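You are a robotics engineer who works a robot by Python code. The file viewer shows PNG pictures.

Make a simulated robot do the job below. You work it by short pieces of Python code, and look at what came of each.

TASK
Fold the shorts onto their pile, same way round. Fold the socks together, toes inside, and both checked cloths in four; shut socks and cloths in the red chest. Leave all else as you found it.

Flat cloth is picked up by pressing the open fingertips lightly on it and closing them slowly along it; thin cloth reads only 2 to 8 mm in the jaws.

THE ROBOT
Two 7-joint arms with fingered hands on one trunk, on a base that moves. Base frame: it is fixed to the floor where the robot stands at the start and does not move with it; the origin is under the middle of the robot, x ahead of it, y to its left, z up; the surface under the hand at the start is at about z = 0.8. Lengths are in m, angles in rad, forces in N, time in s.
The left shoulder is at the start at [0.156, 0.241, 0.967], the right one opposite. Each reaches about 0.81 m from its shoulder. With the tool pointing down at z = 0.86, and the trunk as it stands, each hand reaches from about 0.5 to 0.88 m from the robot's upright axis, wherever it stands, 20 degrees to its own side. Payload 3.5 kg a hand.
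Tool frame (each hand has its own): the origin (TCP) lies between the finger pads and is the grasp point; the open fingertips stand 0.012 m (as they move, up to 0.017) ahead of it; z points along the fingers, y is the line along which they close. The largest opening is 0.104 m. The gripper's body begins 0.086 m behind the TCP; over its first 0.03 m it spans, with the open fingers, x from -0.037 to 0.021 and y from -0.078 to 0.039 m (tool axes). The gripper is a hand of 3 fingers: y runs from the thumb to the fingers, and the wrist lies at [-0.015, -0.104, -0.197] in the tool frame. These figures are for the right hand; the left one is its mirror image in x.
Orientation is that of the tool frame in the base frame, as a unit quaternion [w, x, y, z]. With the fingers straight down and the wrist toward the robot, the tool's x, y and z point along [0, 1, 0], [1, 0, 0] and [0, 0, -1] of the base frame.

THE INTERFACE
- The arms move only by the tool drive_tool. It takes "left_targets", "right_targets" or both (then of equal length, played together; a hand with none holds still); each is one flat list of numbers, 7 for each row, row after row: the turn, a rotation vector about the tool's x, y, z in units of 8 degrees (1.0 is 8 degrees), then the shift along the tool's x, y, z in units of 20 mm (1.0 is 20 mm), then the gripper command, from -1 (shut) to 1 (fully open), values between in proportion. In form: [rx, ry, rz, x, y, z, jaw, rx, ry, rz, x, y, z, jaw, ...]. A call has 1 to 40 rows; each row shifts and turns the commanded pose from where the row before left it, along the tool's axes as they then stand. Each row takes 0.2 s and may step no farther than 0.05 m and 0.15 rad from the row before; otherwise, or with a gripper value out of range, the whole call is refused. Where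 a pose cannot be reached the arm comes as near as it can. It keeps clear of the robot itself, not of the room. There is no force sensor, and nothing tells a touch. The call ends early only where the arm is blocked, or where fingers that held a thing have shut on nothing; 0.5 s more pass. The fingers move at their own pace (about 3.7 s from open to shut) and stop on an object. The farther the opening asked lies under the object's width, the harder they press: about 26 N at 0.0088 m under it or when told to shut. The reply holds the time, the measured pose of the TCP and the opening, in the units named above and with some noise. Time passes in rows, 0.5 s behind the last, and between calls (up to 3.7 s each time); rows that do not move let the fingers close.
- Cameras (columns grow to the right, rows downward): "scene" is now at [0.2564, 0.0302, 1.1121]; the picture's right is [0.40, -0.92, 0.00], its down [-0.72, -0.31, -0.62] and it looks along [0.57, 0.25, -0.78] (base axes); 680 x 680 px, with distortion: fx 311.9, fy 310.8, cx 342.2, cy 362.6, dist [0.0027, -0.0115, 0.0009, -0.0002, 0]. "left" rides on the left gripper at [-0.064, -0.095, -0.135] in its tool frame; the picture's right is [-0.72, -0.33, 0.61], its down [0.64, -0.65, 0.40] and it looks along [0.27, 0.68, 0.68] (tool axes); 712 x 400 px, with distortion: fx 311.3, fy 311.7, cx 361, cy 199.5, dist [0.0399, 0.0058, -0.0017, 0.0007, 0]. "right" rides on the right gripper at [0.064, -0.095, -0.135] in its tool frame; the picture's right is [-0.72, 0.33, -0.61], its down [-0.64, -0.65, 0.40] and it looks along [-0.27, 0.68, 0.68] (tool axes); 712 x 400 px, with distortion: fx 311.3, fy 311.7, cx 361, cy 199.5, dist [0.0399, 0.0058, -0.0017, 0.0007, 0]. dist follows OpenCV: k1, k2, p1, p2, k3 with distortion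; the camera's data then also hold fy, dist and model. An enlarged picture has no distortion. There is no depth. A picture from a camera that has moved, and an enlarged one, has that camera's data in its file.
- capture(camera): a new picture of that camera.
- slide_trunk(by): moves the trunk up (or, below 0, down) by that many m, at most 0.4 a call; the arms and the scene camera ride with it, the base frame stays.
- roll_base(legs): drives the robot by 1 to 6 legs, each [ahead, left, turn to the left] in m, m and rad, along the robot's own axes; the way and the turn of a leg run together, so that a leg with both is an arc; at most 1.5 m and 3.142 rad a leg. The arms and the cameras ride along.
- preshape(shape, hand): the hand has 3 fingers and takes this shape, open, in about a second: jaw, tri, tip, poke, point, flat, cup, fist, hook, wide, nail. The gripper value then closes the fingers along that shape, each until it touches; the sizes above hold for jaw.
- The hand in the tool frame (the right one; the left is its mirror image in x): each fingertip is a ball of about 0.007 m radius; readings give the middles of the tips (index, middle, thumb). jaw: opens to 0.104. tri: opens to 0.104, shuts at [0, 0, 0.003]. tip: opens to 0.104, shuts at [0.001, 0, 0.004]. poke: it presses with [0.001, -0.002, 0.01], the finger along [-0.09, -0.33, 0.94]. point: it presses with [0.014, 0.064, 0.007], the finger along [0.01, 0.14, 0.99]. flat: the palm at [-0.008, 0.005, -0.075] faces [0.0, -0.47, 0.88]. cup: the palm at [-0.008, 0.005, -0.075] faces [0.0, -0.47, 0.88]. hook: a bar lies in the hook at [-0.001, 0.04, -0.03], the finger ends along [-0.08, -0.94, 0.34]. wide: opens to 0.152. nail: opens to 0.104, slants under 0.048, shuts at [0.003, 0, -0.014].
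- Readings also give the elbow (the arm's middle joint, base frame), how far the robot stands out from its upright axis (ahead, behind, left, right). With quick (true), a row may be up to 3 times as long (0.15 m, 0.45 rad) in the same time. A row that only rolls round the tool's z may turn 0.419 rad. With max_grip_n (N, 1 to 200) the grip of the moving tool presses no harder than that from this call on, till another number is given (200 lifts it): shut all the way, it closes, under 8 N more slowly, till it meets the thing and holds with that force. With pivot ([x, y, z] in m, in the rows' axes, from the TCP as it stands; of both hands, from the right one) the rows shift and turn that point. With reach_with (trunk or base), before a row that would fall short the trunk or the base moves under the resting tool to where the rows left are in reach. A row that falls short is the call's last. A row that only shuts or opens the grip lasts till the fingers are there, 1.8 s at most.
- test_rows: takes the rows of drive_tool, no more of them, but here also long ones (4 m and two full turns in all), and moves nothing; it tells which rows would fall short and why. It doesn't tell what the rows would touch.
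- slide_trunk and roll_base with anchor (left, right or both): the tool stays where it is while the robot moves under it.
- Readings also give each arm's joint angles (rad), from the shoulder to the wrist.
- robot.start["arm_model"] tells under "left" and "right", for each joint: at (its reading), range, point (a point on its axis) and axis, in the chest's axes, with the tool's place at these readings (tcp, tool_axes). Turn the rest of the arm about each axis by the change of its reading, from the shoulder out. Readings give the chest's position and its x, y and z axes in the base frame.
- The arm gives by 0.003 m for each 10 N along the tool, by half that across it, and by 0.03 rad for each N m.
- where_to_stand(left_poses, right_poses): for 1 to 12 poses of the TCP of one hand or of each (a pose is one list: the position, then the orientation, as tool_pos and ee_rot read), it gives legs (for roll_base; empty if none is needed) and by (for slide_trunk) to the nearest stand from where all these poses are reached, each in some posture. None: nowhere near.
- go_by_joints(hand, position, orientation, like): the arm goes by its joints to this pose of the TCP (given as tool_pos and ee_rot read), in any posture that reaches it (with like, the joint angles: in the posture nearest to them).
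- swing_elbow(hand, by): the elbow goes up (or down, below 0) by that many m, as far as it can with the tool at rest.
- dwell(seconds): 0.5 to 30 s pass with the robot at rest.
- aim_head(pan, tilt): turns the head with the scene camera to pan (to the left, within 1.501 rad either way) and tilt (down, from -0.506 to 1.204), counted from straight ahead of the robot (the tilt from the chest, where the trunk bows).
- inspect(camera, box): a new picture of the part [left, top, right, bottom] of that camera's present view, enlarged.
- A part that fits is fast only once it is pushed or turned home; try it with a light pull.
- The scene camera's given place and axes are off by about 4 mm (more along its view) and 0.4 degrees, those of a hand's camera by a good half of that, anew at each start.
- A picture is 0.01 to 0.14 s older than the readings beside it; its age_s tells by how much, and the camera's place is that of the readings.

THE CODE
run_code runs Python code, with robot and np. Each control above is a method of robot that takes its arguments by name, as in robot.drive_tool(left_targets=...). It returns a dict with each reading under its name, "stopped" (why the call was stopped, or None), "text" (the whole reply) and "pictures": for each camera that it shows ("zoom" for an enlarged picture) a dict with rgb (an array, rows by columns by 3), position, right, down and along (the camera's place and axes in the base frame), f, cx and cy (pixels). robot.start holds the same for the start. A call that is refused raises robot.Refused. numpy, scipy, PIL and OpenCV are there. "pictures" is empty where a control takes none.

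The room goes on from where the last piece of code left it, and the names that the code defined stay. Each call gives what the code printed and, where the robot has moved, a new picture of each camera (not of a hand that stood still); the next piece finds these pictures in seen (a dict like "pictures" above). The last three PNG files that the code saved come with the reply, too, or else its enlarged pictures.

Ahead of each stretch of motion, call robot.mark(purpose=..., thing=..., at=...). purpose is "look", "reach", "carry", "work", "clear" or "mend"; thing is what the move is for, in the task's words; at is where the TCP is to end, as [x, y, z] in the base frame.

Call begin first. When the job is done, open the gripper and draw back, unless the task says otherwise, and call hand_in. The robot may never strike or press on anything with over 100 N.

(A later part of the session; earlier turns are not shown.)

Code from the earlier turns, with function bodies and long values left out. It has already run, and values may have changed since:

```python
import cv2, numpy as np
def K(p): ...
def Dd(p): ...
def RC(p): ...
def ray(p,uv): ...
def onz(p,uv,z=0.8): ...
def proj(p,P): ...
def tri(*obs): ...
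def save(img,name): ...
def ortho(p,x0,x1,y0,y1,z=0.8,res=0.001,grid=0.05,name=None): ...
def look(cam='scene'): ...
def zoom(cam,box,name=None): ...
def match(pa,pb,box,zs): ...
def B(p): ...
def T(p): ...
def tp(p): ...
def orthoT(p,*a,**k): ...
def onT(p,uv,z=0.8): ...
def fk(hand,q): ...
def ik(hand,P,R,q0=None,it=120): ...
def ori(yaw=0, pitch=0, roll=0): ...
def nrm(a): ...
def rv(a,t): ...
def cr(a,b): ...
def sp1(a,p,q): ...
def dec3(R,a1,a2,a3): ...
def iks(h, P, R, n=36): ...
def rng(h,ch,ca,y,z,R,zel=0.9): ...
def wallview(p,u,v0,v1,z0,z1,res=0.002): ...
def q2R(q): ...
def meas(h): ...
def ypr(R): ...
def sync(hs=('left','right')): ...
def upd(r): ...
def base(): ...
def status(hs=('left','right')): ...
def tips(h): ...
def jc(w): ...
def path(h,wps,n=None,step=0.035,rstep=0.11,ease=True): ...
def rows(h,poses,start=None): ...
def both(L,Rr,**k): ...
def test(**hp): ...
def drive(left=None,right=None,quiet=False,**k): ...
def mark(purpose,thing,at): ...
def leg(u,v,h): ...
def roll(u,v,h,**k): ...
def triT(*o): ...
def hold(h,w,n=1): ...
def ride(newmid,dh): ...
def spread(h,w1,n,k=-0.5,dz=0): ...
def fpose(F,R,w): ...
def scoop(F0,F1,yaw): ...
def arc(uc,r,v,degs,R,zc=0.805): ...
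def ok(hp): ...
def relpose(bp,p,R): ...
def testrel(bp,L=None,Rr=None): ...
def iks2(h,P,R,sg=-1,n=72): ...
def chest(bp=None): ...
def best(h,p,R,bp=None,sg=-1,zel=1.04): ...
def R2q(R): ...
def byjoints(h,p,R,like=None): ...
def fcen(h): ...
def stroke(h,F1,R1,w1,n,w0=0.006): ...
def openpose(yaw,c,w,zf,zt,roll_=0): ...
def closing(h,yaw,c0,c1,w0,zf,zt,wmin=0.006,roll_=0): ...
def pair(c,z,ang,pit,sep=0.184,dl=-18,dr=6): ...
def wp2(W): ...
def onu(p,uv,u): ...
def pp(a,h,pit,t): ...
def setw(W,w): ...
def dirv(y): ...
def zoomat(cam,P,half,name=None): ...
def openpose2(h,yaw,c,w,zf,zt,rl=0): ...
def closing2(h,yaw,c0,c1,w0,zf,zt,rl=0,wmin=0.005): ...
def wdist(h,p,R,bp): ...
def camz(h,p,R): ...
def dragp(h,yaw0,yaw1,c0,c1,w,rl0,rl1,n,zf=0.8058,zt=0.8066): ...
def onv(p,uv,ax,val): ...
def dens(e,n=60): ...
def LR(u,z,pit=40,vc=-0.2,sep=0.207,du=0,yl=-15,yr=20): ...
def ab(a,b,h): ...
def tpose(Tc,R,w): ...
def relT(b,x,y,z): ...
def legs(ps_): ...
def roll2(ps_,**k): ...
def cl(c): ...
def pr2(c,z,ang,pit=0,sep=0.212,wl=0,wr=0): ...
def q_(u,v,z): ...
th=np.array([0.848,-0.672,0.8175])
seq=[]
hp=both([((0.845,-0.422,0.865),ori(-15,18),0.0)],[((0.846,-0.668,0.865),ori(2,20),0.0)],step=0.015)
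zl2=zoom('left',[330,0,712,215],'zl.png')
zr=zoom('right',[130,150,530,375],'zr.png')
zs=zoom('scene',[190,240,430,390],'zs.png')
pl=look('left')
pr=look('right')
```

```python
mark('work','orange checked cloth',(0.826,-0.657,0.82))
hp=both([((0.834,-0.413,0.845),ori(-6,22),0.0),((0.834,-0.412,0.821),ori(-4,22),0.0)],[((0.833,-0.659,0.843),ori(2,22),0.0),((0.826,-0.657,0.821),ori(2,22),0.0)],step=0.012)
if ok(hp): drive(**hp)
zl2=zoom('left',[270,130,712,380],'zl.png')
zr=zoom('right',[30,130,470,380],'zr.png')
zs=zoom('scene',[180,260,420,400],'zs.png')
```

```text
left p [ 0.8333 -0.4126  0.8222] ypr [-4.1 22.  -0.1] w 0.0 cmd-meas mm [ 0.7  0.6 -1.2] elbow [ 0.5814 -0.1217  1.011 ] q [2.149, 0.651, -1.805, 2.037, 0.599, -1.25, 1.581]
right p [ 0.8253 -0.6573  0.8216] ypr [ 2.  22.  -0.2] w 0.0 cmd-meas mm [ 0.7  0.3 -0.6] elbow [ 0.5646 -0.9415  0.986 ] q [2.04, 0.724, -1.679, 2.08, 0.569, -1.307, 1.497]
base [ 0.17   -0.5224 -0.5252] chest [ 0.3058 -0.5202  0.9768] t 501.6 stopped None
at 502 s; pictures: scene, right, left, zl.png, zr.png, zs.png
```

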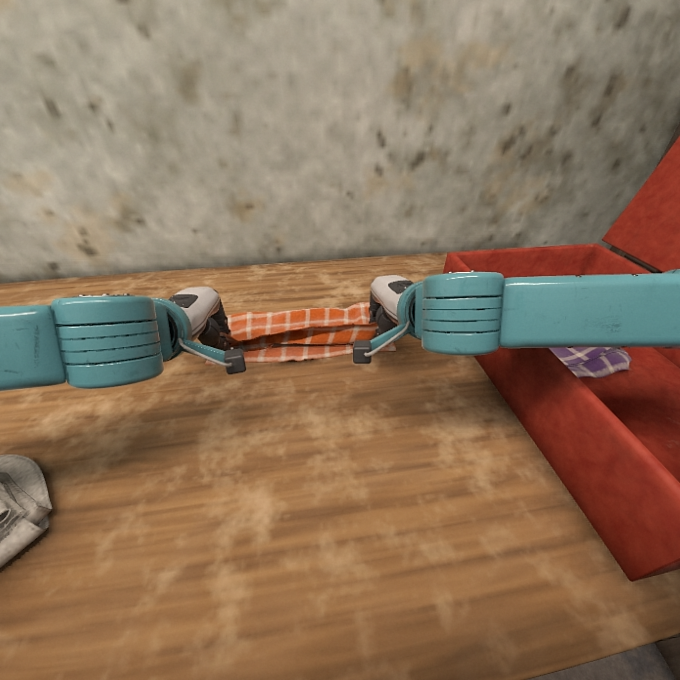

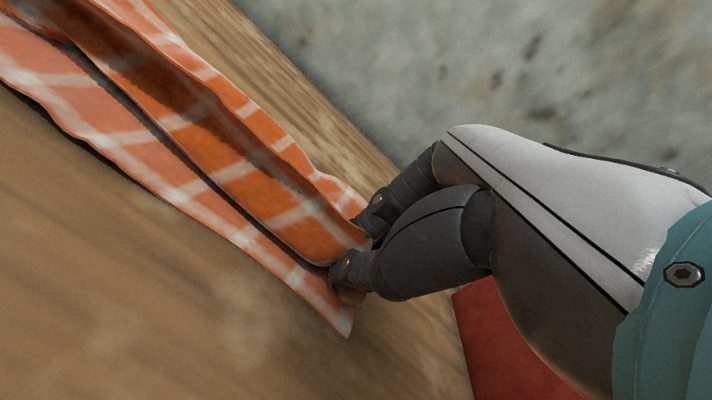

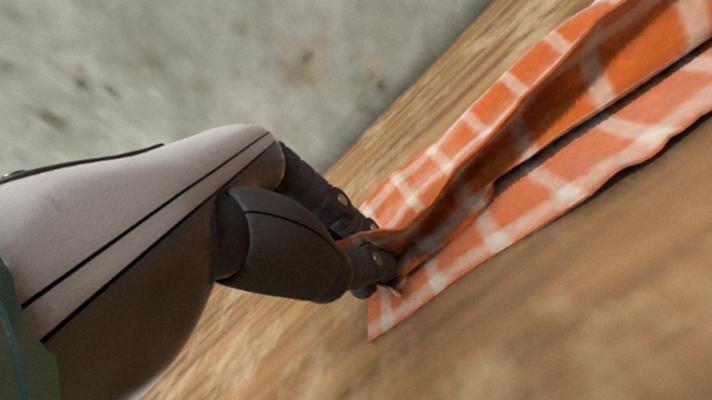

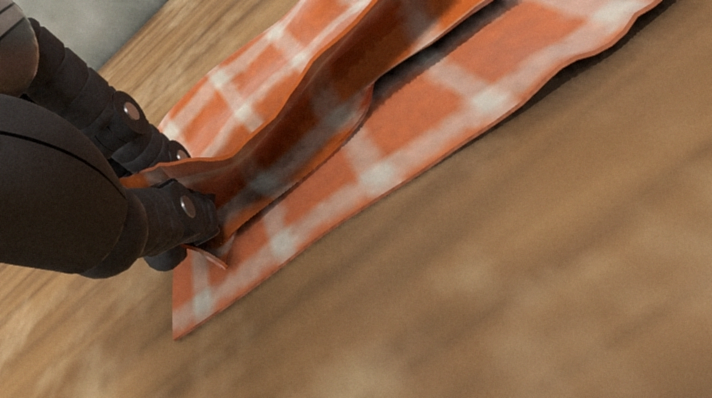

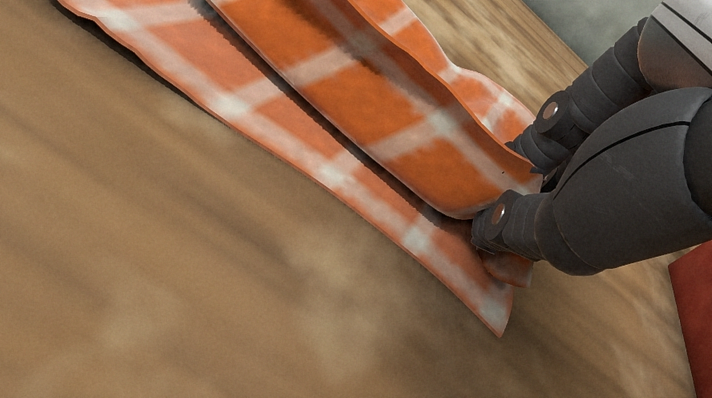

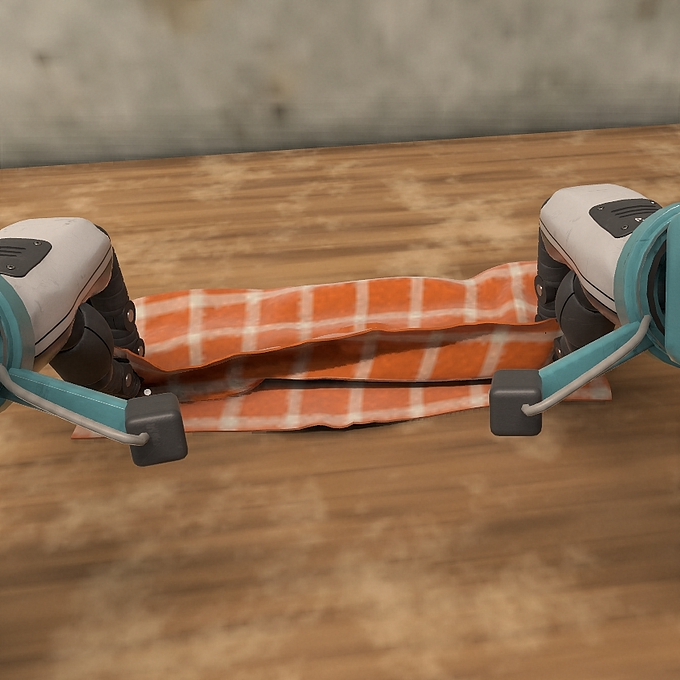

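```python
mark('clear','orange checked cloth',(0.77,-0.657,0.89))
FL=fcen('left');FR=fcen('right');print(FL,FR)
L=stroke('left',(0.818,-0.410,0.818),ori(-4,0),0.05,8)
Rr=stroke('right',(0.809,-0.658,0.818),ori(2,0),0.05,8)
for x in L[::2]: print(np.round(x[0],3),np.round(x[0]+x[1]@np.array([0,-(x[2]/2+0.008),0.003]),3))
def up(seq,dp,n):
    p,R,w=seq[-1]
    return [(p+np.array(dp)*f,R,w) for f in [0.12,0.35,0.62,0.85,1.0]]
L+=up(L,(-0.01,0.0,0.07),5);Rr+=up(Rr,(-0.01,0,0.07),5)
hp=dict(left=L,right=Rr)
if ok(hp): drive(**hp)
zs=zoom('scene',[180,260,420,400],'zs.png')
```

```text
[ 0.8401 -0.4124  0.8192] [ 0.8321 -0.6568  0.8192]
[ 0.826 -0.411  0.819] [ 0.81 -0.41  0.81]
[ 0.816 -0.411  0.819] [ 0.794 -0.409  0.811]
[ 0.805 -0.41   0.82 ] [ 0.777 -0.408  0.815]
[ 0.793 -0.408  0.822] [ 0.76  -0.406  0.819]
left p [ 0.7761 -0.4084  0.8921] ypr [-4.2 -0.  -0.2] w 0.0481 cmd-meas mm [-0.   0.6 -0.1] elbow [ 0.5682 -0.126   1.069 ] q [2.367, 0.635, -1.658, 1.915, 1.321, -1.384, 1.257]
right p [ 0.766  -0.6592  0.8925] ypr [ 1.9  0.2 -0.1] w 0.049 cmd-meas mm [ 1.   0.1 -0.5] elbow [ 0.5591 -0.9341  1.045 ] q [2.267, 0.695, -1.527, 1.969, 1.269, -1.487, 1.241]
base [ 0.17   -0.5224 -0.5252] chest [ 0.3064 -0.5201  0.9759] t 504.8 stopped None
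at 505 s; pictures: scene, right, left, zs.png
```

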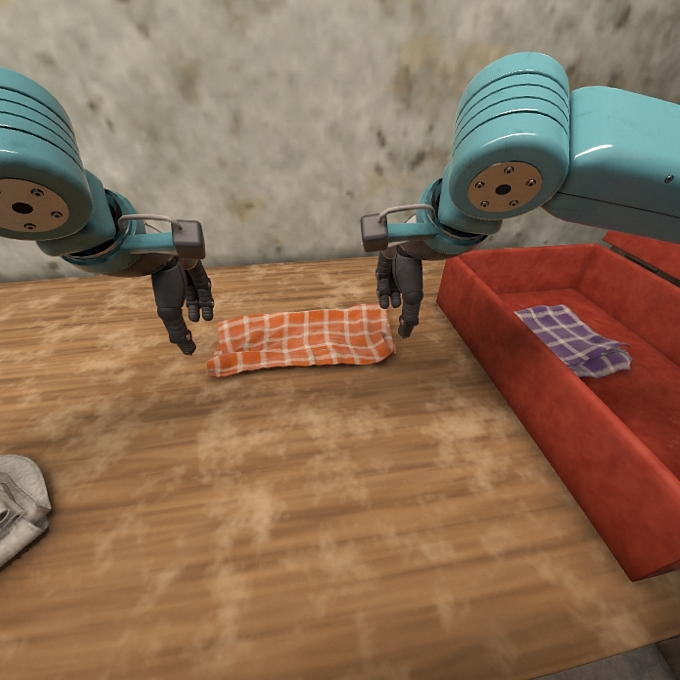

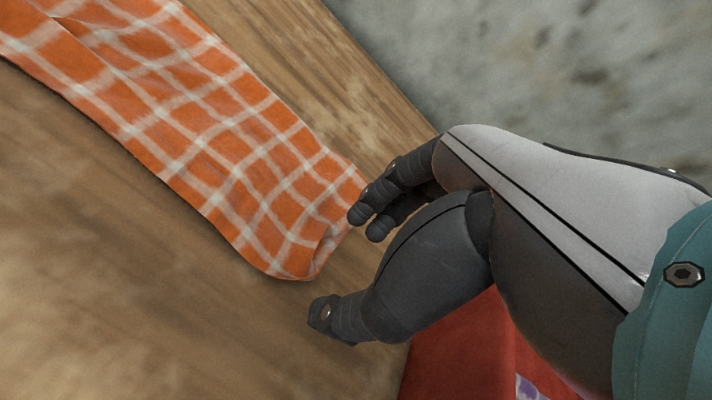

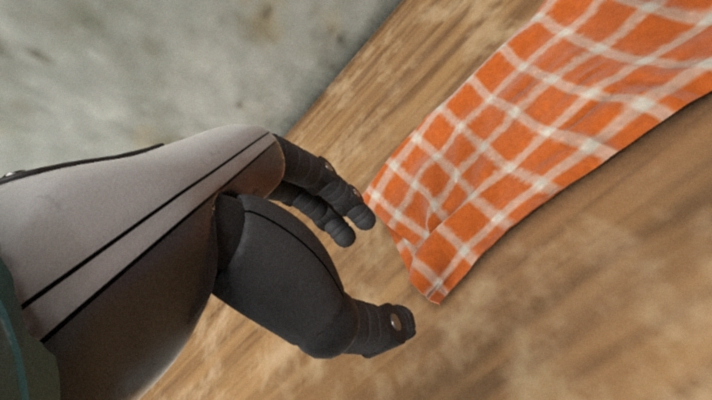

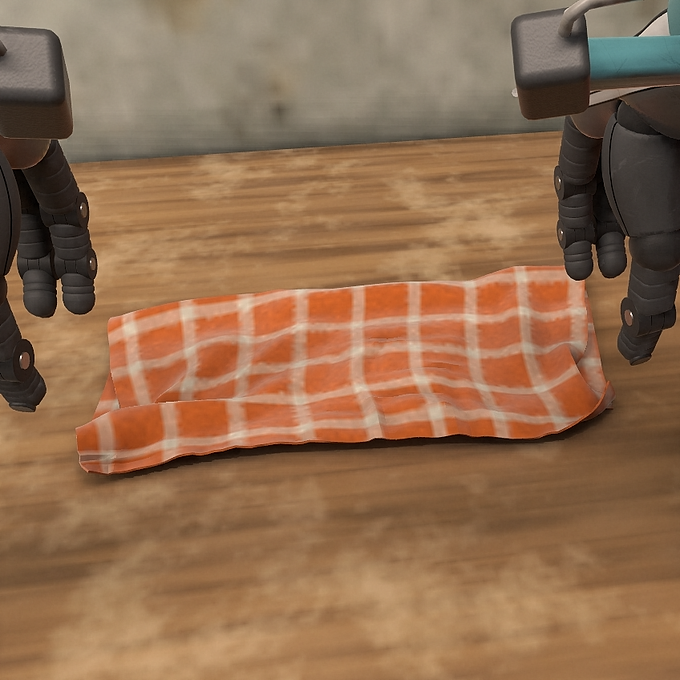

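```python
o=orthoT(zs,0.72,1.0,-0.74,-0.32,z=0.806,res=0.0006,grid=0.02,name='o.png')
zl2=zoom('left',[330,170,560,320],'zl.png')
zr=zoom('right',[180,140,420,300],'zr.png')
```

```text
at 505 s; pictures: o.png, zl.png, zr.png
```

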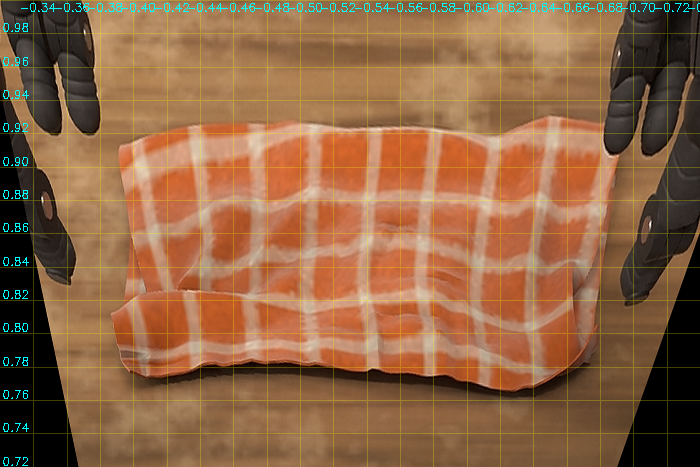

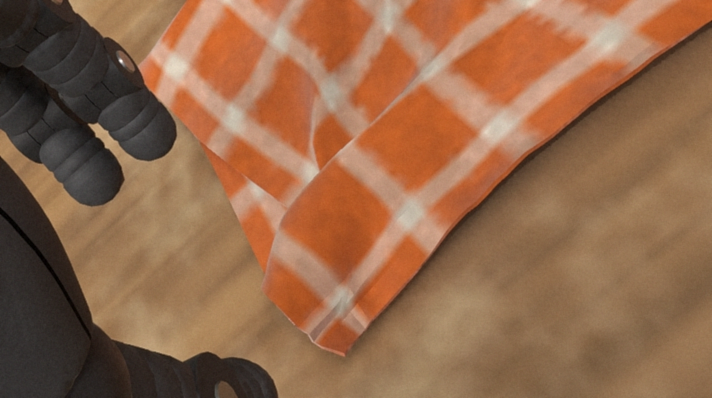

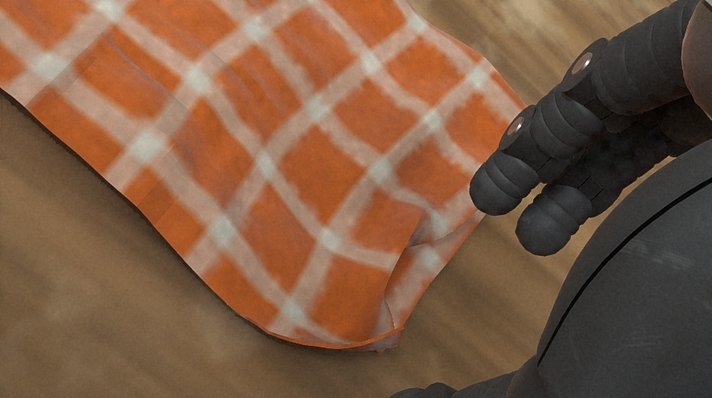

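```python
za=zoom('scene',[195,335,255,390],'za.png')
zb=zoom('scene',[350,315,410,375],'zb.png')
zr=zoom('right',[260,220,370,295],'zr.png')
```

```text
at 505 s; pictures: za.png, zb.png, zr.png
```

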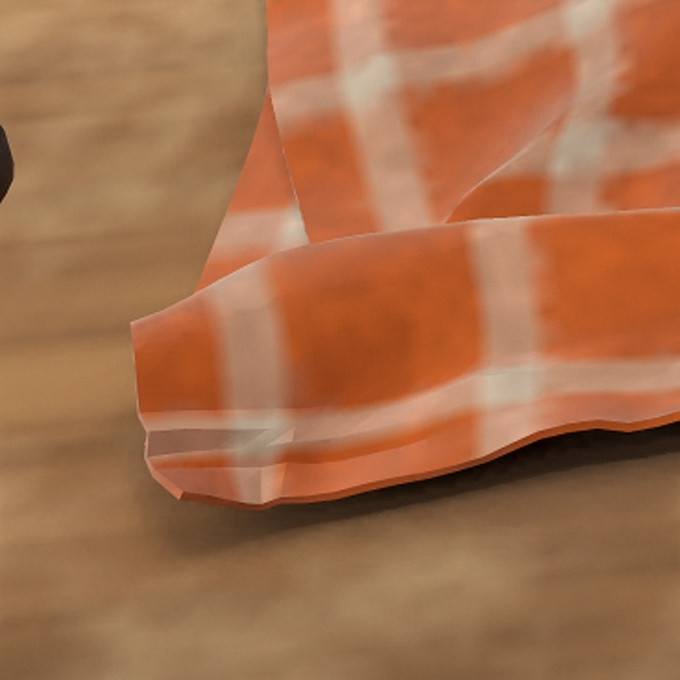

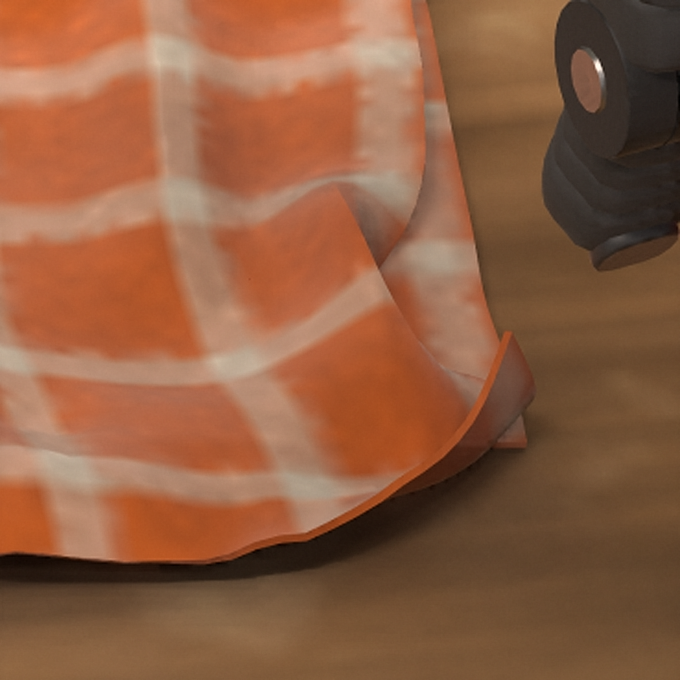

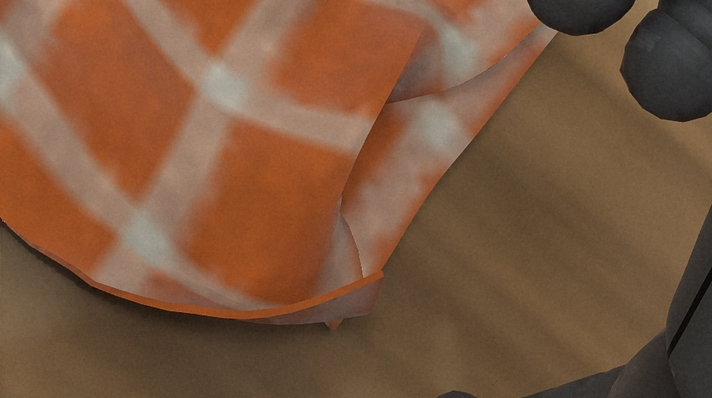

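```python
print('bottom stripe at left',onT(za,(222,232),0.803),onT(za,(268,90),0.803),onT(za,(195,290),0.803))
print('left cam',onT(zl2,(240,195),0.803))
print('top corner L',triT((za,(180,497)),(zl2,(345,356))))
print('top ridge L',triT((za,(131,322)),(zl2,(266,292))))
print('top cross L',triT((za,(510,385)),(zl2,(410,213))))
print('bottom corner R',triT((zb,(525,446)),(zr,(334,330))))
print('top corner R',triT((zb,(508,334)),(zr,(382,273))))
print('top cross R',triT((zb,(310,487)),(zr,(150,245))))
print('far L', onT(zs,(108,319),0.81),'far R',onT(zs,(585,268),0.81))
```

```text
bottom stripe at left [ 0.8324 -0.3947  0.803 ] [ 0.8636 -0.3971  0.803 ] [ 0.8207 -0.3928  0.803 ]
left cam [ 0.8336 -0.4027  0.803 ]
top corner L (array([ 0.7635, -0.4049,  0.8188]), array([1.7, 1.7]))
top ridge L (array([ 0.7873, -0.3983,  0.827 ]), array([1.9, 1.9]))
top cross L (array([ 0.7845, -0.441 ,  0.8128]), array([1.6, 1.6]))
bottom corner R (array([ 0.7929, -0.6793,  0.7951]), array([0.8, 0.8]))
top corner R (array([ 0.7944, -0.6747,  0.815 ]), array([0.6, 0.6]))
top cross R (array([ 0.7818, -0.6452,  0.8019]), array([1.3, 1.3]))
far L [ 0.9052 -0.3926  0.81  ] far R [ 0.9145 -0.6934  0.81  ]
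at 505 s; pictures: none, as the robot has not moved
```

```python
np.set_printoptions(precision=3,suppress=True,linewidth=170)
def show(h,p,R,bp=None,zel=1.04):
    b=best(h,np.array(p,float),R,bp,zel=zel)
    print(np.round(p,3),np.round(ypr(R)),'wd',round(wdist(h,np.array(p,float),R,bp),3), None if b is None else ('q',np.round(b[0],2),'el',np.round(b[1],3),'mg',round(b[2],2)))
for y in (70,80,90):
    show('right',(0.85,-0.542,0.81),ori(y,0))
show('right',(0.85,-0.542,0.97),ori(85,0))
show('right',(0.75,-0.68,1.07),ori(45,0))
for y in (0,-15,-30):
  for p,pi in [((0.56,-0.937,1.07),0),((0.52,-0.937,0.96),0),((0.59,-0.937,0.88),-5),((0.655,-0.937,0.831),-12)]:
    show('right',p,ori(y,pi))
```

```text
[ 0.85  -0.542  0.81 ] [70. -0.  0.] wd 0.52 ('q', array([ 2.01,  0.31, -1.53,  1.13,  1.87, -1.06, -0.47]), 'el', array([ 0.618, -0.828,  0.986]), 'mg', np.float64(0.71))
[ 0.85  -0.542  0.81 ] [80. -0.  0.] wd 0.538 ('q', array([ 2.04,  0.25, -1.58,  0.99,  2.06, -1.12, -0.76]), 'el', array([ 0.62 , -0.811,  0.992]), 'mg', np.float64(0.65))
[ 0.85  -0.542  0.81 ] [90. -0.  0.] wd 0.556 ('q', array([ 2.02,  0.17, -1.55,  0.81,  2.13, -1.27, -1.01]), 'el', array([ 0.624, -0.787,  0.988]), 'mg', np.float64(0.57))
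[ 0.85  -0.542  0.97 ] [85. -0.  0.] wd 0.58 ('q', array([ 2.31, -0.02, -1.52,  0.38,  2.22, -1.56, -0.97]), 'el', array([ 0.605, -0.727,  1.072]), 'mg', np.float64(0.34))
[ 0.75 -0.68  1.07] [45. -0.  0.] wd 0.471 ('q', array([ 2.62,  0.7 , -1.53,  1.46,  2.  , -1.42,  0.09]), 'el', array([ 0.517, -0.934,  1.123]), 'mg', np.float64(0.35))
[ 0.56  -0.937  1.07 ] [ 0. -0.  0.] wd 0.379 ('q', array([ 1.09,  2.4 , -0.15,  1.93,  2.36, -1.27,  0.12]), 'el', array([ 0.2  , -0.966,  1.154]), 'mg', np.float64(0.16))
[ 0.52  -0.937  0.96 ] [ 0. -0.  0.] wd 0.285 ('q', array([ 2.64,  1.84, -1.21,  2.32,  1.84, -1.85,  0.51]), 'el', array([ 0.271, -1.058,  0.942]), 'mg', np.float64(0.15))
[ 0.59  -0.937  0.88 ] [ 0. -5.  0.] wd 0.288 ('q', array([ 2.58,  1.8 , -1.61,  2.31,  1.58, -1.59,  0.5 ]), 'el', array([ 0.288, -1.061,  0.944]), 'mg', np.float64(0.2))
[ 0.655 -0.937  0.831] [  0. -12.   0.] wd 0.341 ('q', array([ 0.6 ,  1.81, -0.09,  2.09,  1.62, -1.18,  0.52]), 'el', array([ 0.334, -1.055,  1.041]), 'mg', np.float64(0.42))
[ 0.56  -0.937  1.07 ] [-15.  -0.   0.] wd 0.366 ('q', array([ 1.09,  2.35, -0.04,  1.98,  2.17, -1.36,  0.51]), 'el', array([ 0.207, -0.975,  1.149]), 'mg', np.float64(0.21))
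[ 0.52  -0.937  0.96 ] [-15.  -0.   0.] wd 0.267 ('q', array([ 2.32,  1.83, -0.93,  2.39,  1.77, -1.86,  0.79]), 'el', array([ 0.262, -1.058,  0.965]), 'mg', np.float64(0.12))
[ 0.59  -0.937  0.88 ] [-15.  -5.   0.] wd 0.273 ('q', array([ 2.53,  1.76, -1.57,  2.37,  1.48, -1.67,  0.81]), 'el', array([ 0.295, -1.062,  0.953]), 'mg', np.float64(0.14))
[ 0.655 -0.937  0.831] [-15. -12.   0.] wd 0.33 ('q', array([ 1.03,  1.53, -0.34,  2.14,  1.38, -1.55,  0.82]), 'el', array([ 0.355, -1.062,  0.966]), 'mg', np.float64(0.38))
[ 0.56  -0.937  1.07 ] [-30.  -0.   0.] wd 0.357 ('q', array([ 1.03,  2.44, -0.01,  2.02,  2.11, -1.38,  0.78]), 'el', array([ 0.206, -0.954,  1.17 ]), 'mg', np.float64(0.12))
[ 0.52  -0.937  0.96 ] [-30.  -0.   0.] wd 0.254 ('q', array([ 1.92,  1.84, -0.58,  2.44,  1.73, -1.89,  1.08]), 'el', array([ 0.257, -1.055,  0.995]), 'mg', np.float64(0.07))
[ 0.59  -0.937  0.88 ] [-30.  -5.   0.] wd 0.263 ('q', array([ 2.43,  1.7 , -1.48,  2.41,  1.41, -1.78,  1.13]), 'el', array([ 0.309, -1.063,  0.966]), 'mg', np.float64(0.11))
[ 0.655 -0.937  0.831] [-30. -12.   0.] wd 0.324 ('q', array([ 1.75,  1.51, -1.07,  2.16,  1.32, -1.64,  1.12]), 'el', array([ 0.364, -1.061,  0.973]), 'mg', np.float64(0.35))
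at 505 s; pictures: none, as the robot has not moved
```

```python
cO=np.array([0.85,-0.543]);yawO=88
pO,RO,wO=openpose(yawO,cO,0.08,0.8068,0.8068)
print(pO,ypr(RO))
show('left',(0.74,-0.17,0.95),ori(-30,0))
mark('reach','orange checked cloth',pO)
hp=both([((0.76,-0.30,0.93),ori(-18,0),0.104),((0.74,-0.17,0.95),ori(-30,0),0.104)],[((0.82,-0.59,0.885),ori(55,0),0.08),(pO+[0,0,0.035],RO,0.08)])
if ok(hp): drive(**hp)
zs=zoom('scene',[180,240,420,400],'zs.png')
print(tips('right'))
```

```text
[ 0.85  -0.543  0.81 ] [88.   0.7 -0. ]
[ 0.74 -0.17  0.95] [-30.  -0.   0.] wd 0.414 ('q', array([ 2.42,  1.28, -1.52,  1.76,  1.79, -1.38,  0.02]), 'el', array([0.431, 0.   , 1.02 ]), 'mg', np.float64(0.55))
left p [ 0.74  -0.171  0.951] ypr [-29.9  -0.    0. ] w 0.104 cmd-meas mm [ 0.3  0.6 -0.6] elbow [ 0.432 -0.001  1.018] q [2.358, 1.281, -1.457, 1.763, 1.778, -1.388, 0.028]
right p [ 0.85  -0.543  0.846] ypr [87.9  0.8  0. ] w 0.0796 cmd-meas mm [ 0.2  0.4 -0.3] elbow [ 0.624 -0.787  0.984] q [1.972, 0.168, -1.274, 0.817, 1.892, -1.384, -0.901]
base [ 0.17  -0.522 -0.525] chest [ 0.305 -0.52   0.978] t 509.0 stopped None
[[ 0.846 -0.496  0.842]
 [ 0.862 -0.496  0.843]
 [ 0.848 -0.592  0.841]]
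at 509 s; pictures: scene, right, left, zs.png
```

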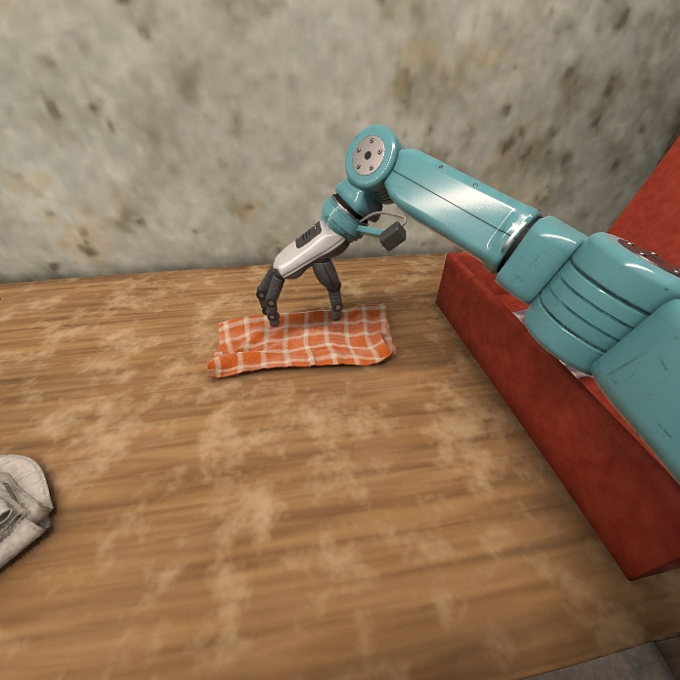

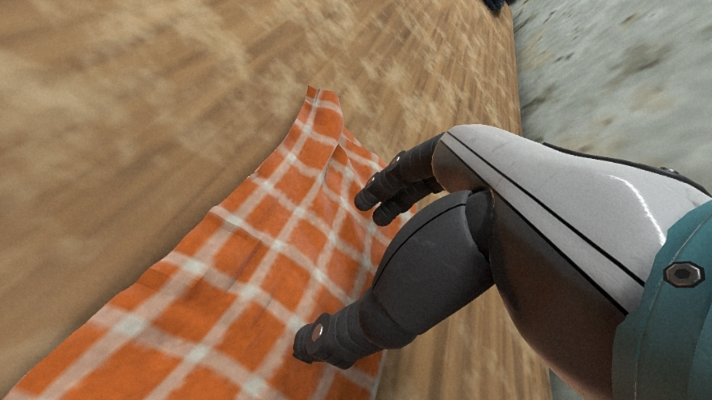

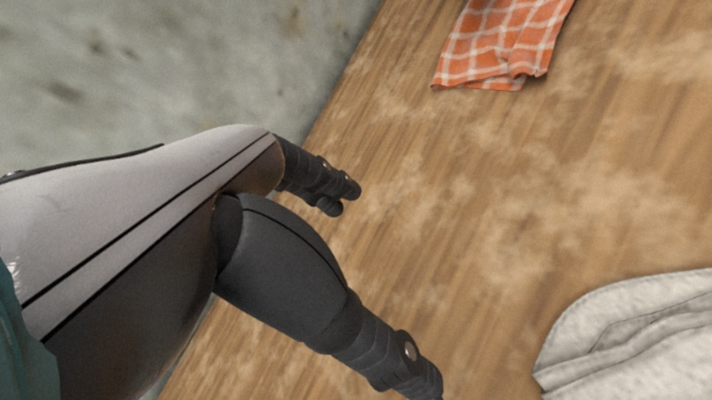

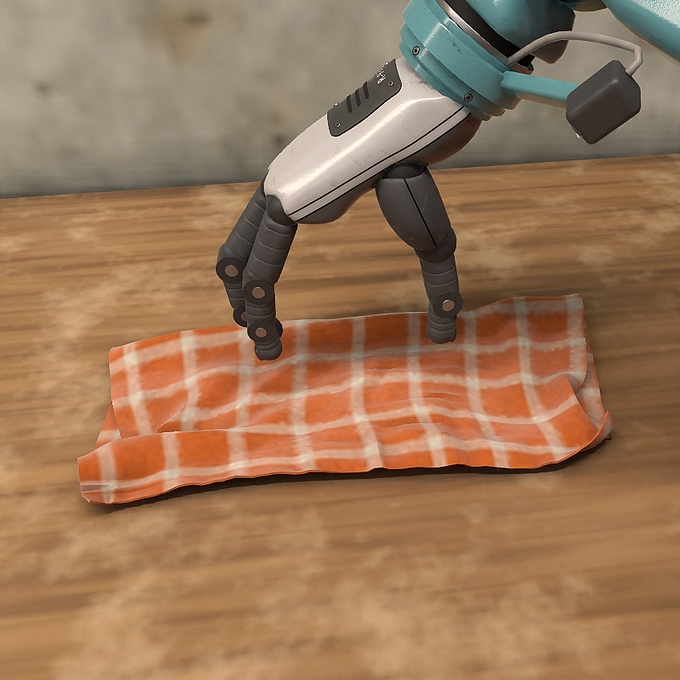

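```python
zl=zoom('left',[410,0,610,112],'zl.png')
pr=look('right')
o=orthoT(pr,0.74,0.96,-0.70,-0.36,z=0.805,res=0.0005,grid=0.02,name='o.png')
o2=orthoT(zl,0.74,0.96,-0.60,-0.34,z=0.805,res=0.0005,grid=0.02,name='o2.png')
```

```text
at 509 s; pictures: zl.png, o.png, o2.png
```

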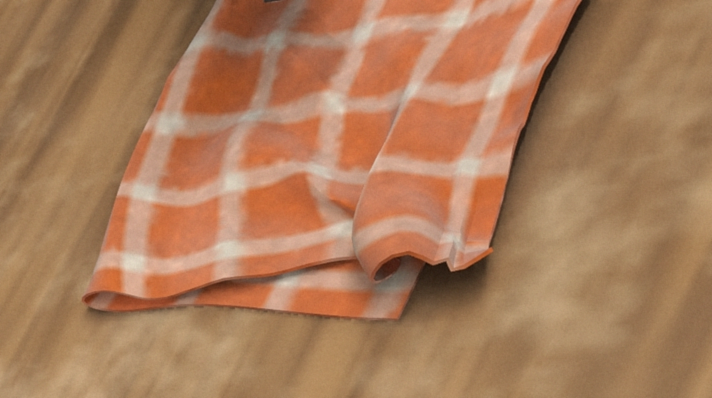

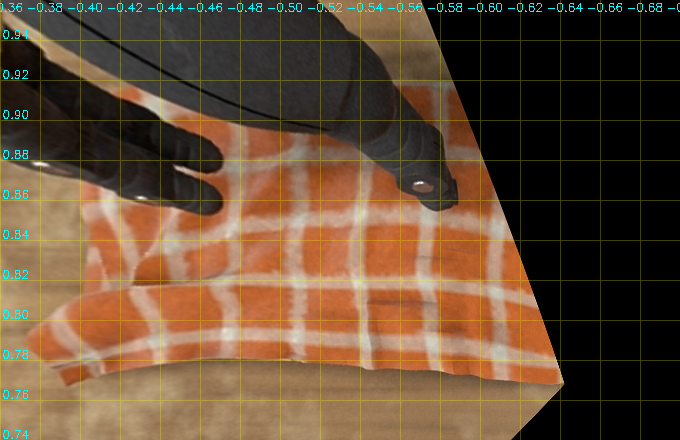

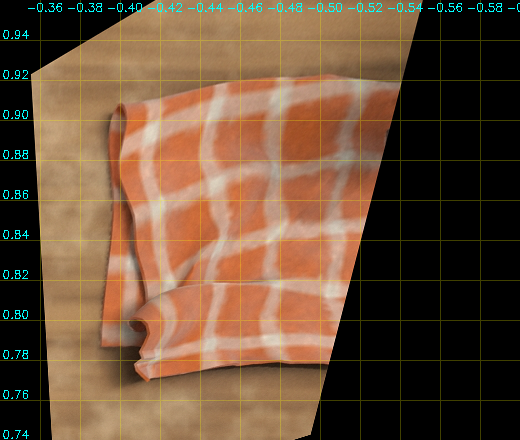

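```python
cO=np.array([0.85,-0.540]);yawO=89
pO,RO,wO=openpose(yawO,cO,0.08,0.8066,0.8066)
mark('work','orange checked cloth',pO)
seq=path('right',[(pO,RO,0.08)],step=0.012)
seq+=[seq[-1]]
seq+=closing('right',yawO,cO,cO,0.08,0.8066,0.8066)
hp=dict(right=seq)
if ok(hp): drive(**hp)
print(tips('right'))
zs=zoom('scene',[200,250,420,400],'zs.png')
zl=zoom('left',[410,0,610,112],'zl.png')
```

```text
right p [ 0.849 -0.54   0.812] ypr [88.9  3.   0. ] w 0.0103 cmd-meas mm [ 0.7  0.2 -1.5] elbow [ 0.623 -0.794  0.963] q [1.904, 0.188, -1.29, 0.848, 1.913, -1.316, -0.953]
base [ 0.17  -0.522 -0.525] chest [ 0.305 -0.52   0.978] t 513.9 stopped None
[[ 0.846 -0.529  0.809]
 [ 0.861 -0.529  0.809]
 [ 0.848 -0.543  0.812]]
at 514 s; pictures: scene, right, zs.png, zl.png
```

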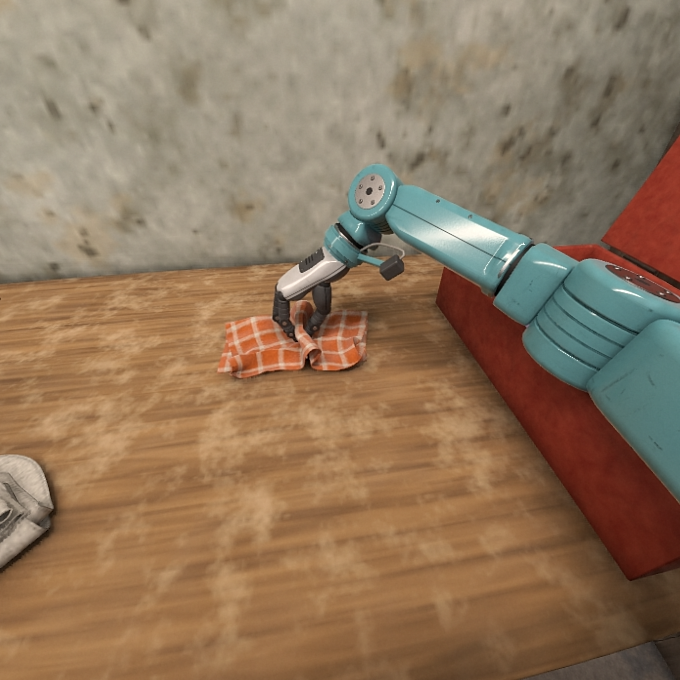

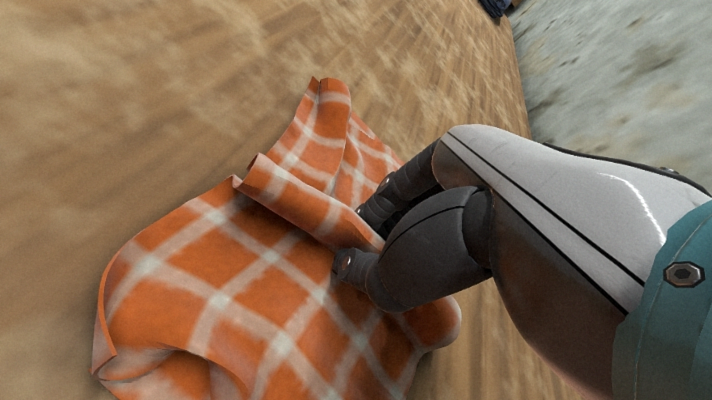

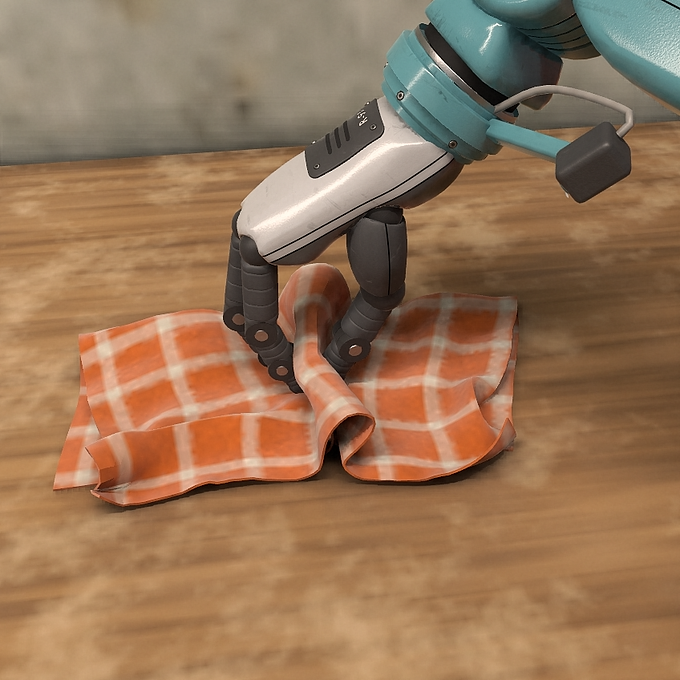

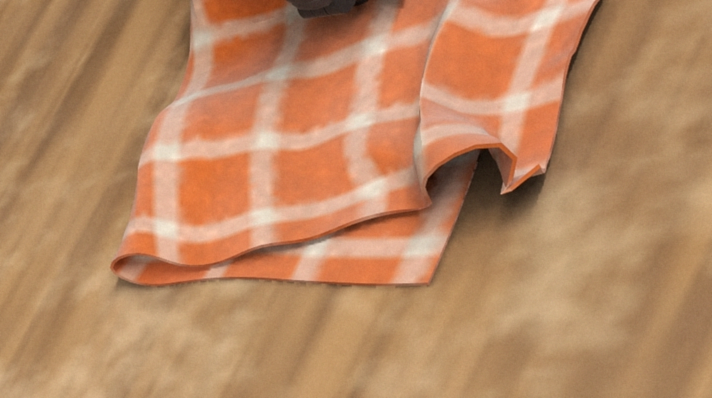

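```python
o=orthoT(zs,0.72,1.0,-0.72,-0.36,z=0.805,res=0.0006,grid=0.02,name='o.png')
print('bottom NL',onT(zl,(430,284),0.803),onT(zs,(53,489),0.803))
print('fold L',onT(zl,(112,266),0.806),onT(zs,(79,335),0.81))
print('top NL',triT((zl,(540,166)),(zs,(92,492))))
print('R',onT(zs,(516,440),0.805),onT(zs,(517,299),0.81))
zr=zoom('right',[60,50,480,399],'zr.png')
za=zoom('scene',[280,320,340,380],'za.png')
```

```text
bottom NL [ 0.783 -0.404  0.803] [ 0.787 -0.404  0.803]
fold L [ 0.901 -0.413  0.806] [ 0.903 -0.405  0.81 ]
top NL (array([ 0.76 , -0.428,  0.821]), array([1.4, 1.4]))
R [ 0.784 -0.629  0.805] [ 0.899 -0.654  0.81 ]
at 514 s; pictures: o.png, zr.png, za.png
```

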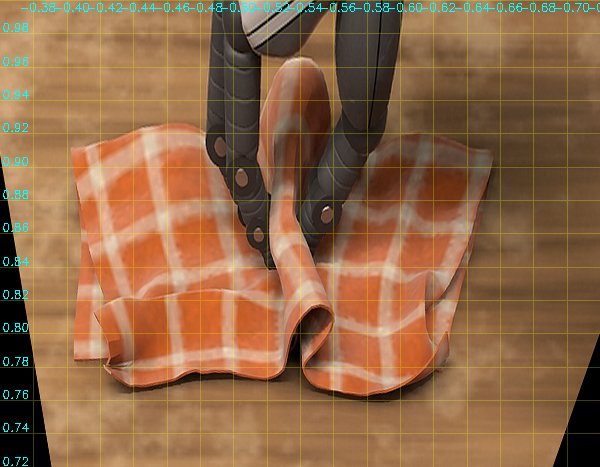

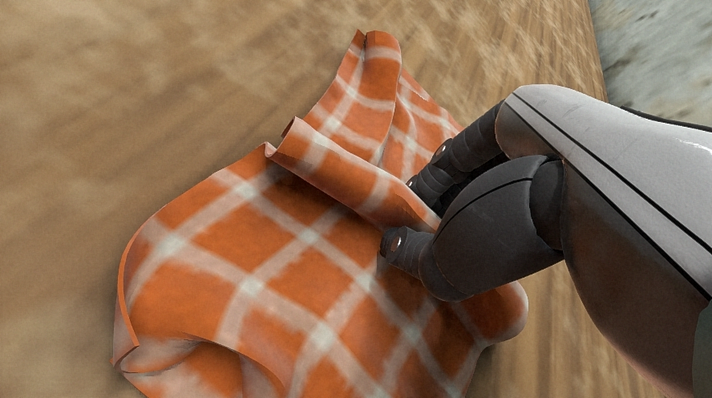

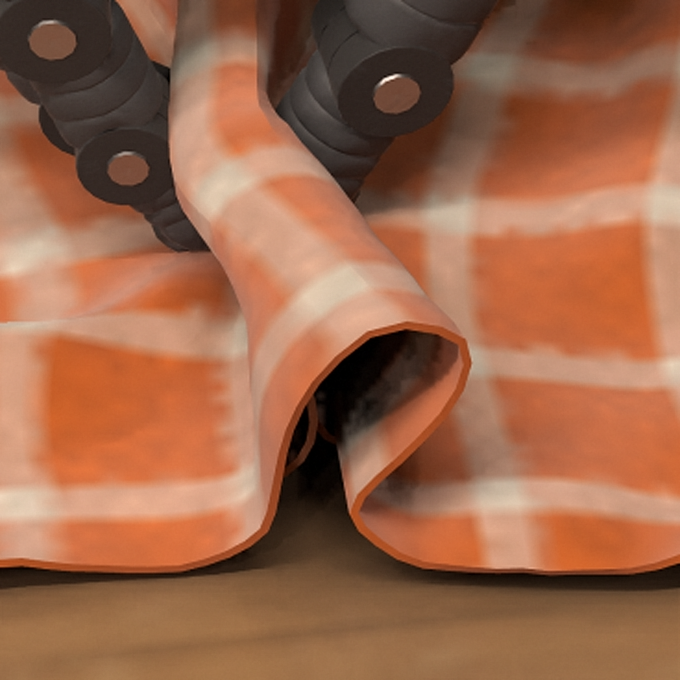

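```python
for p,R in [((0.83,-0.56,0.98),ori(80,0)),((0.82,-0.68,1.07),ori(40,0)),((0.86,-0.93,1.07),ori(0,5)),((0.86,-0.93,0.96),ori(0,5)),((0.725,-0.93,0.84),ori(0,15))]:
    show('right',p,R)
mark('carry','orange checked cloth',(0.83,-0.565,0.99))
hp=dict(right=path('right',[((0.848,-0.540,0.86),ori(89,2),0.0),((0.843,-0.545,0.93),ori(86,0),0.0),((0.83,-0.565,0.99),ori(78,0),0.0)],step=0.018))
if ok(hp): drive(**hp)
zs=zoomat('scene',(0.83,-0.565,0.94),0.14,'zs.png')
```

```text
[ 0.83 -0.56  0.98] [80. -0.  0.] wd 0.554 ('q', array([ 2.35,  0.21, -1.58,  0.83,  2.24, -1.4 , -0.73]), 'el', array([ 0.599, -0.8  ,  1.085]), 'mg', np.float64(0.61))
[ 0.82 -0.68  1.07] [40. -0.  0.] wd 0.521 ('q', array([ 2.53,  0.53, -1.51,  1.13,  1.91, -1.44, -0.  ]), 'el', array([ 0.55 , -0.89 ,  1.122]), 'mg', np.float64(0.44))
[ 0.86 -0.93  1.07] [0. 5. 0.] wd 0.539 ('q', array([ 2.55,  0.81, -1.56,  0.98,  1.55, -1.44,  0.16]), 'el', array([ 0.509, -0.961,  1.099]), 'mg', np.float64(0.41))
[ 0.86 -0.93  0.96] [0. 5. 0.] wd 0.489 ('q', array([ 2.3 ,  1.02, -1.48,  1.35,  1.43, -1.29,  0.33]), 'el', array([ 0.49 , -1.005,  1.034]), 'mg', np.float64(0.67))
[ 0.725 -0.93   0.84 ] [ 0. 15.  0.] wd 0.314 ('q', array([ 2.23,  1.66, -1.71,  2.21,  1.1 , -0.94,  0.69]), 'el', array([ 0.322, -1.064,  0.967]), 'mg', np.float64(0.31))
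right p [ 0.83  -0.565  0.991] ypr [78.1 -0.1 -0.1] w 0.0078 cmd-meas mm [-0.1 -0.  -0.6] elbow [ 0.607 -0.798  1.066] q [2.239, 0.204, -1.26, 0.827, 1.937, -1.517, -0.632]
base [ 0.17  -0.522 -0.525] chest [ 0.304 -0.52   0.98 ] t 516.8 stopped None
at 517 s; pictures: scene, right, zs.png
```

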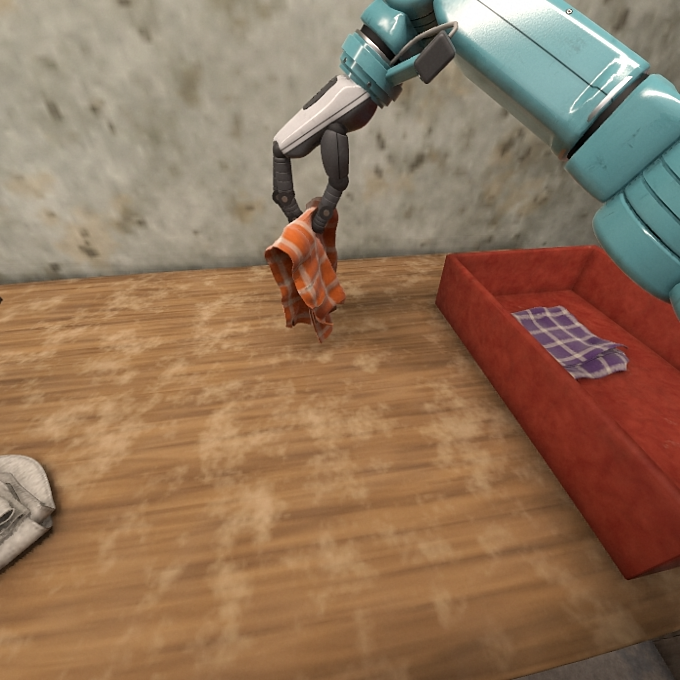

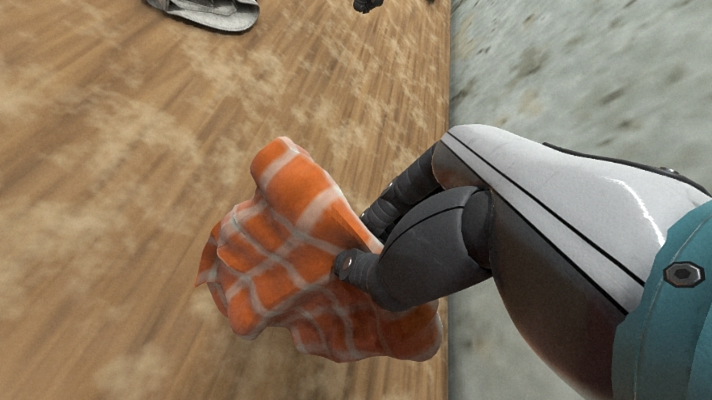

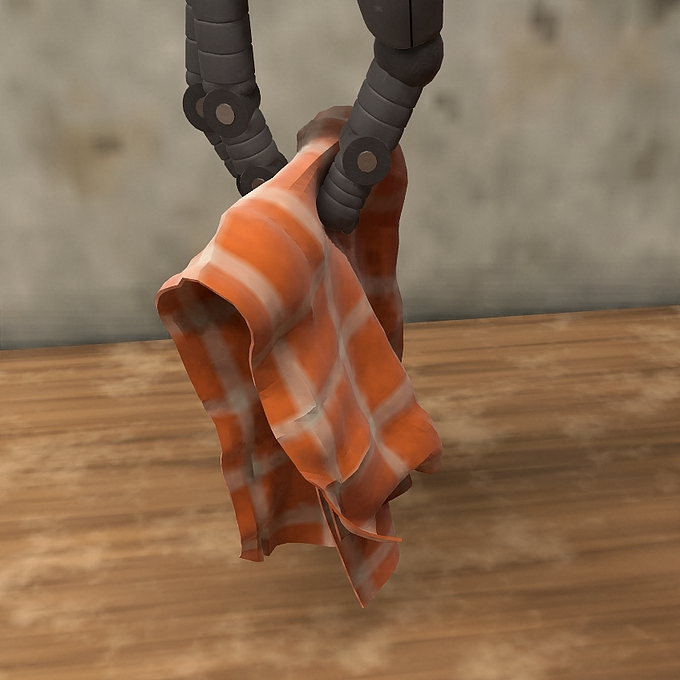

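```python
print(onu(zs,(365,605),0.80) if 'onu' in globals() else None, onu(zs,(255,558),0.80))
zp=zoom('scene',[480,270,670,420],'zp.png')
o=orthoT(zp,0.6,0.94,-1.1,-0.78,z=0.822,res=0.0006,grid=0.02,name='o.png')
```

```text
[[ 0.8   -0.567  0.829]] [[ 0.8   -0.522  0.861]]
at 518 s; pictures: zp.png, o.png
```

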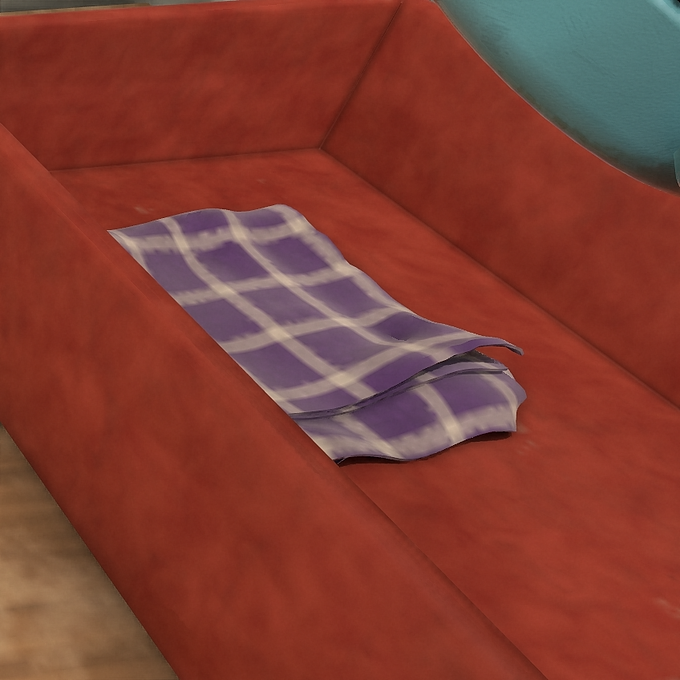

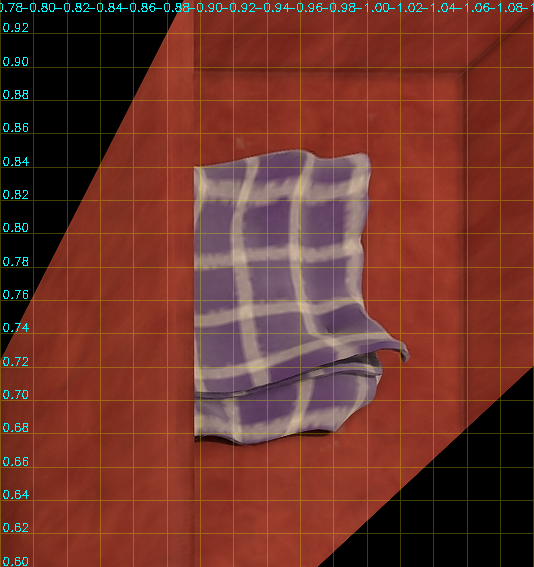

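```python
mark('carry','orange checked cloth',(0.862,-0.93,1.0))
hp=dict(right=path('right',[((0.82,-0.63,1.06),ori(55,0),0.0),((0.83,-0.77,1.085),ori(25,3),0.0),((0.855,-0.90,1.07),ori(3,5),0.0),((0.862,-0.93,1.0),ori(0,5),0.0)],step=0.03,rstep=0.1))
if ok(hp): drive(**hp)
zs=zoomat('scene',(0.83,-0.93,0.92),0.16,'zs.png')
```

```text
right p [ 0.861 -0.93   1.   ] ypr [-0.2  4.9 -0. ] w 0.0074 cmd-meas mm [0.8 0.1 0.1] elbow [ 0.498 -0.992  1.056] q [2.398, 0.955, -1.508, 1.237, 1.471, -1.351, 0.284]
base [ 0.17  -0.522 -0.525] chest [ 0.306 -0.52   0.977] t 523.0 stopped None
at 524 s; pictures: scene, right, zs.png
```

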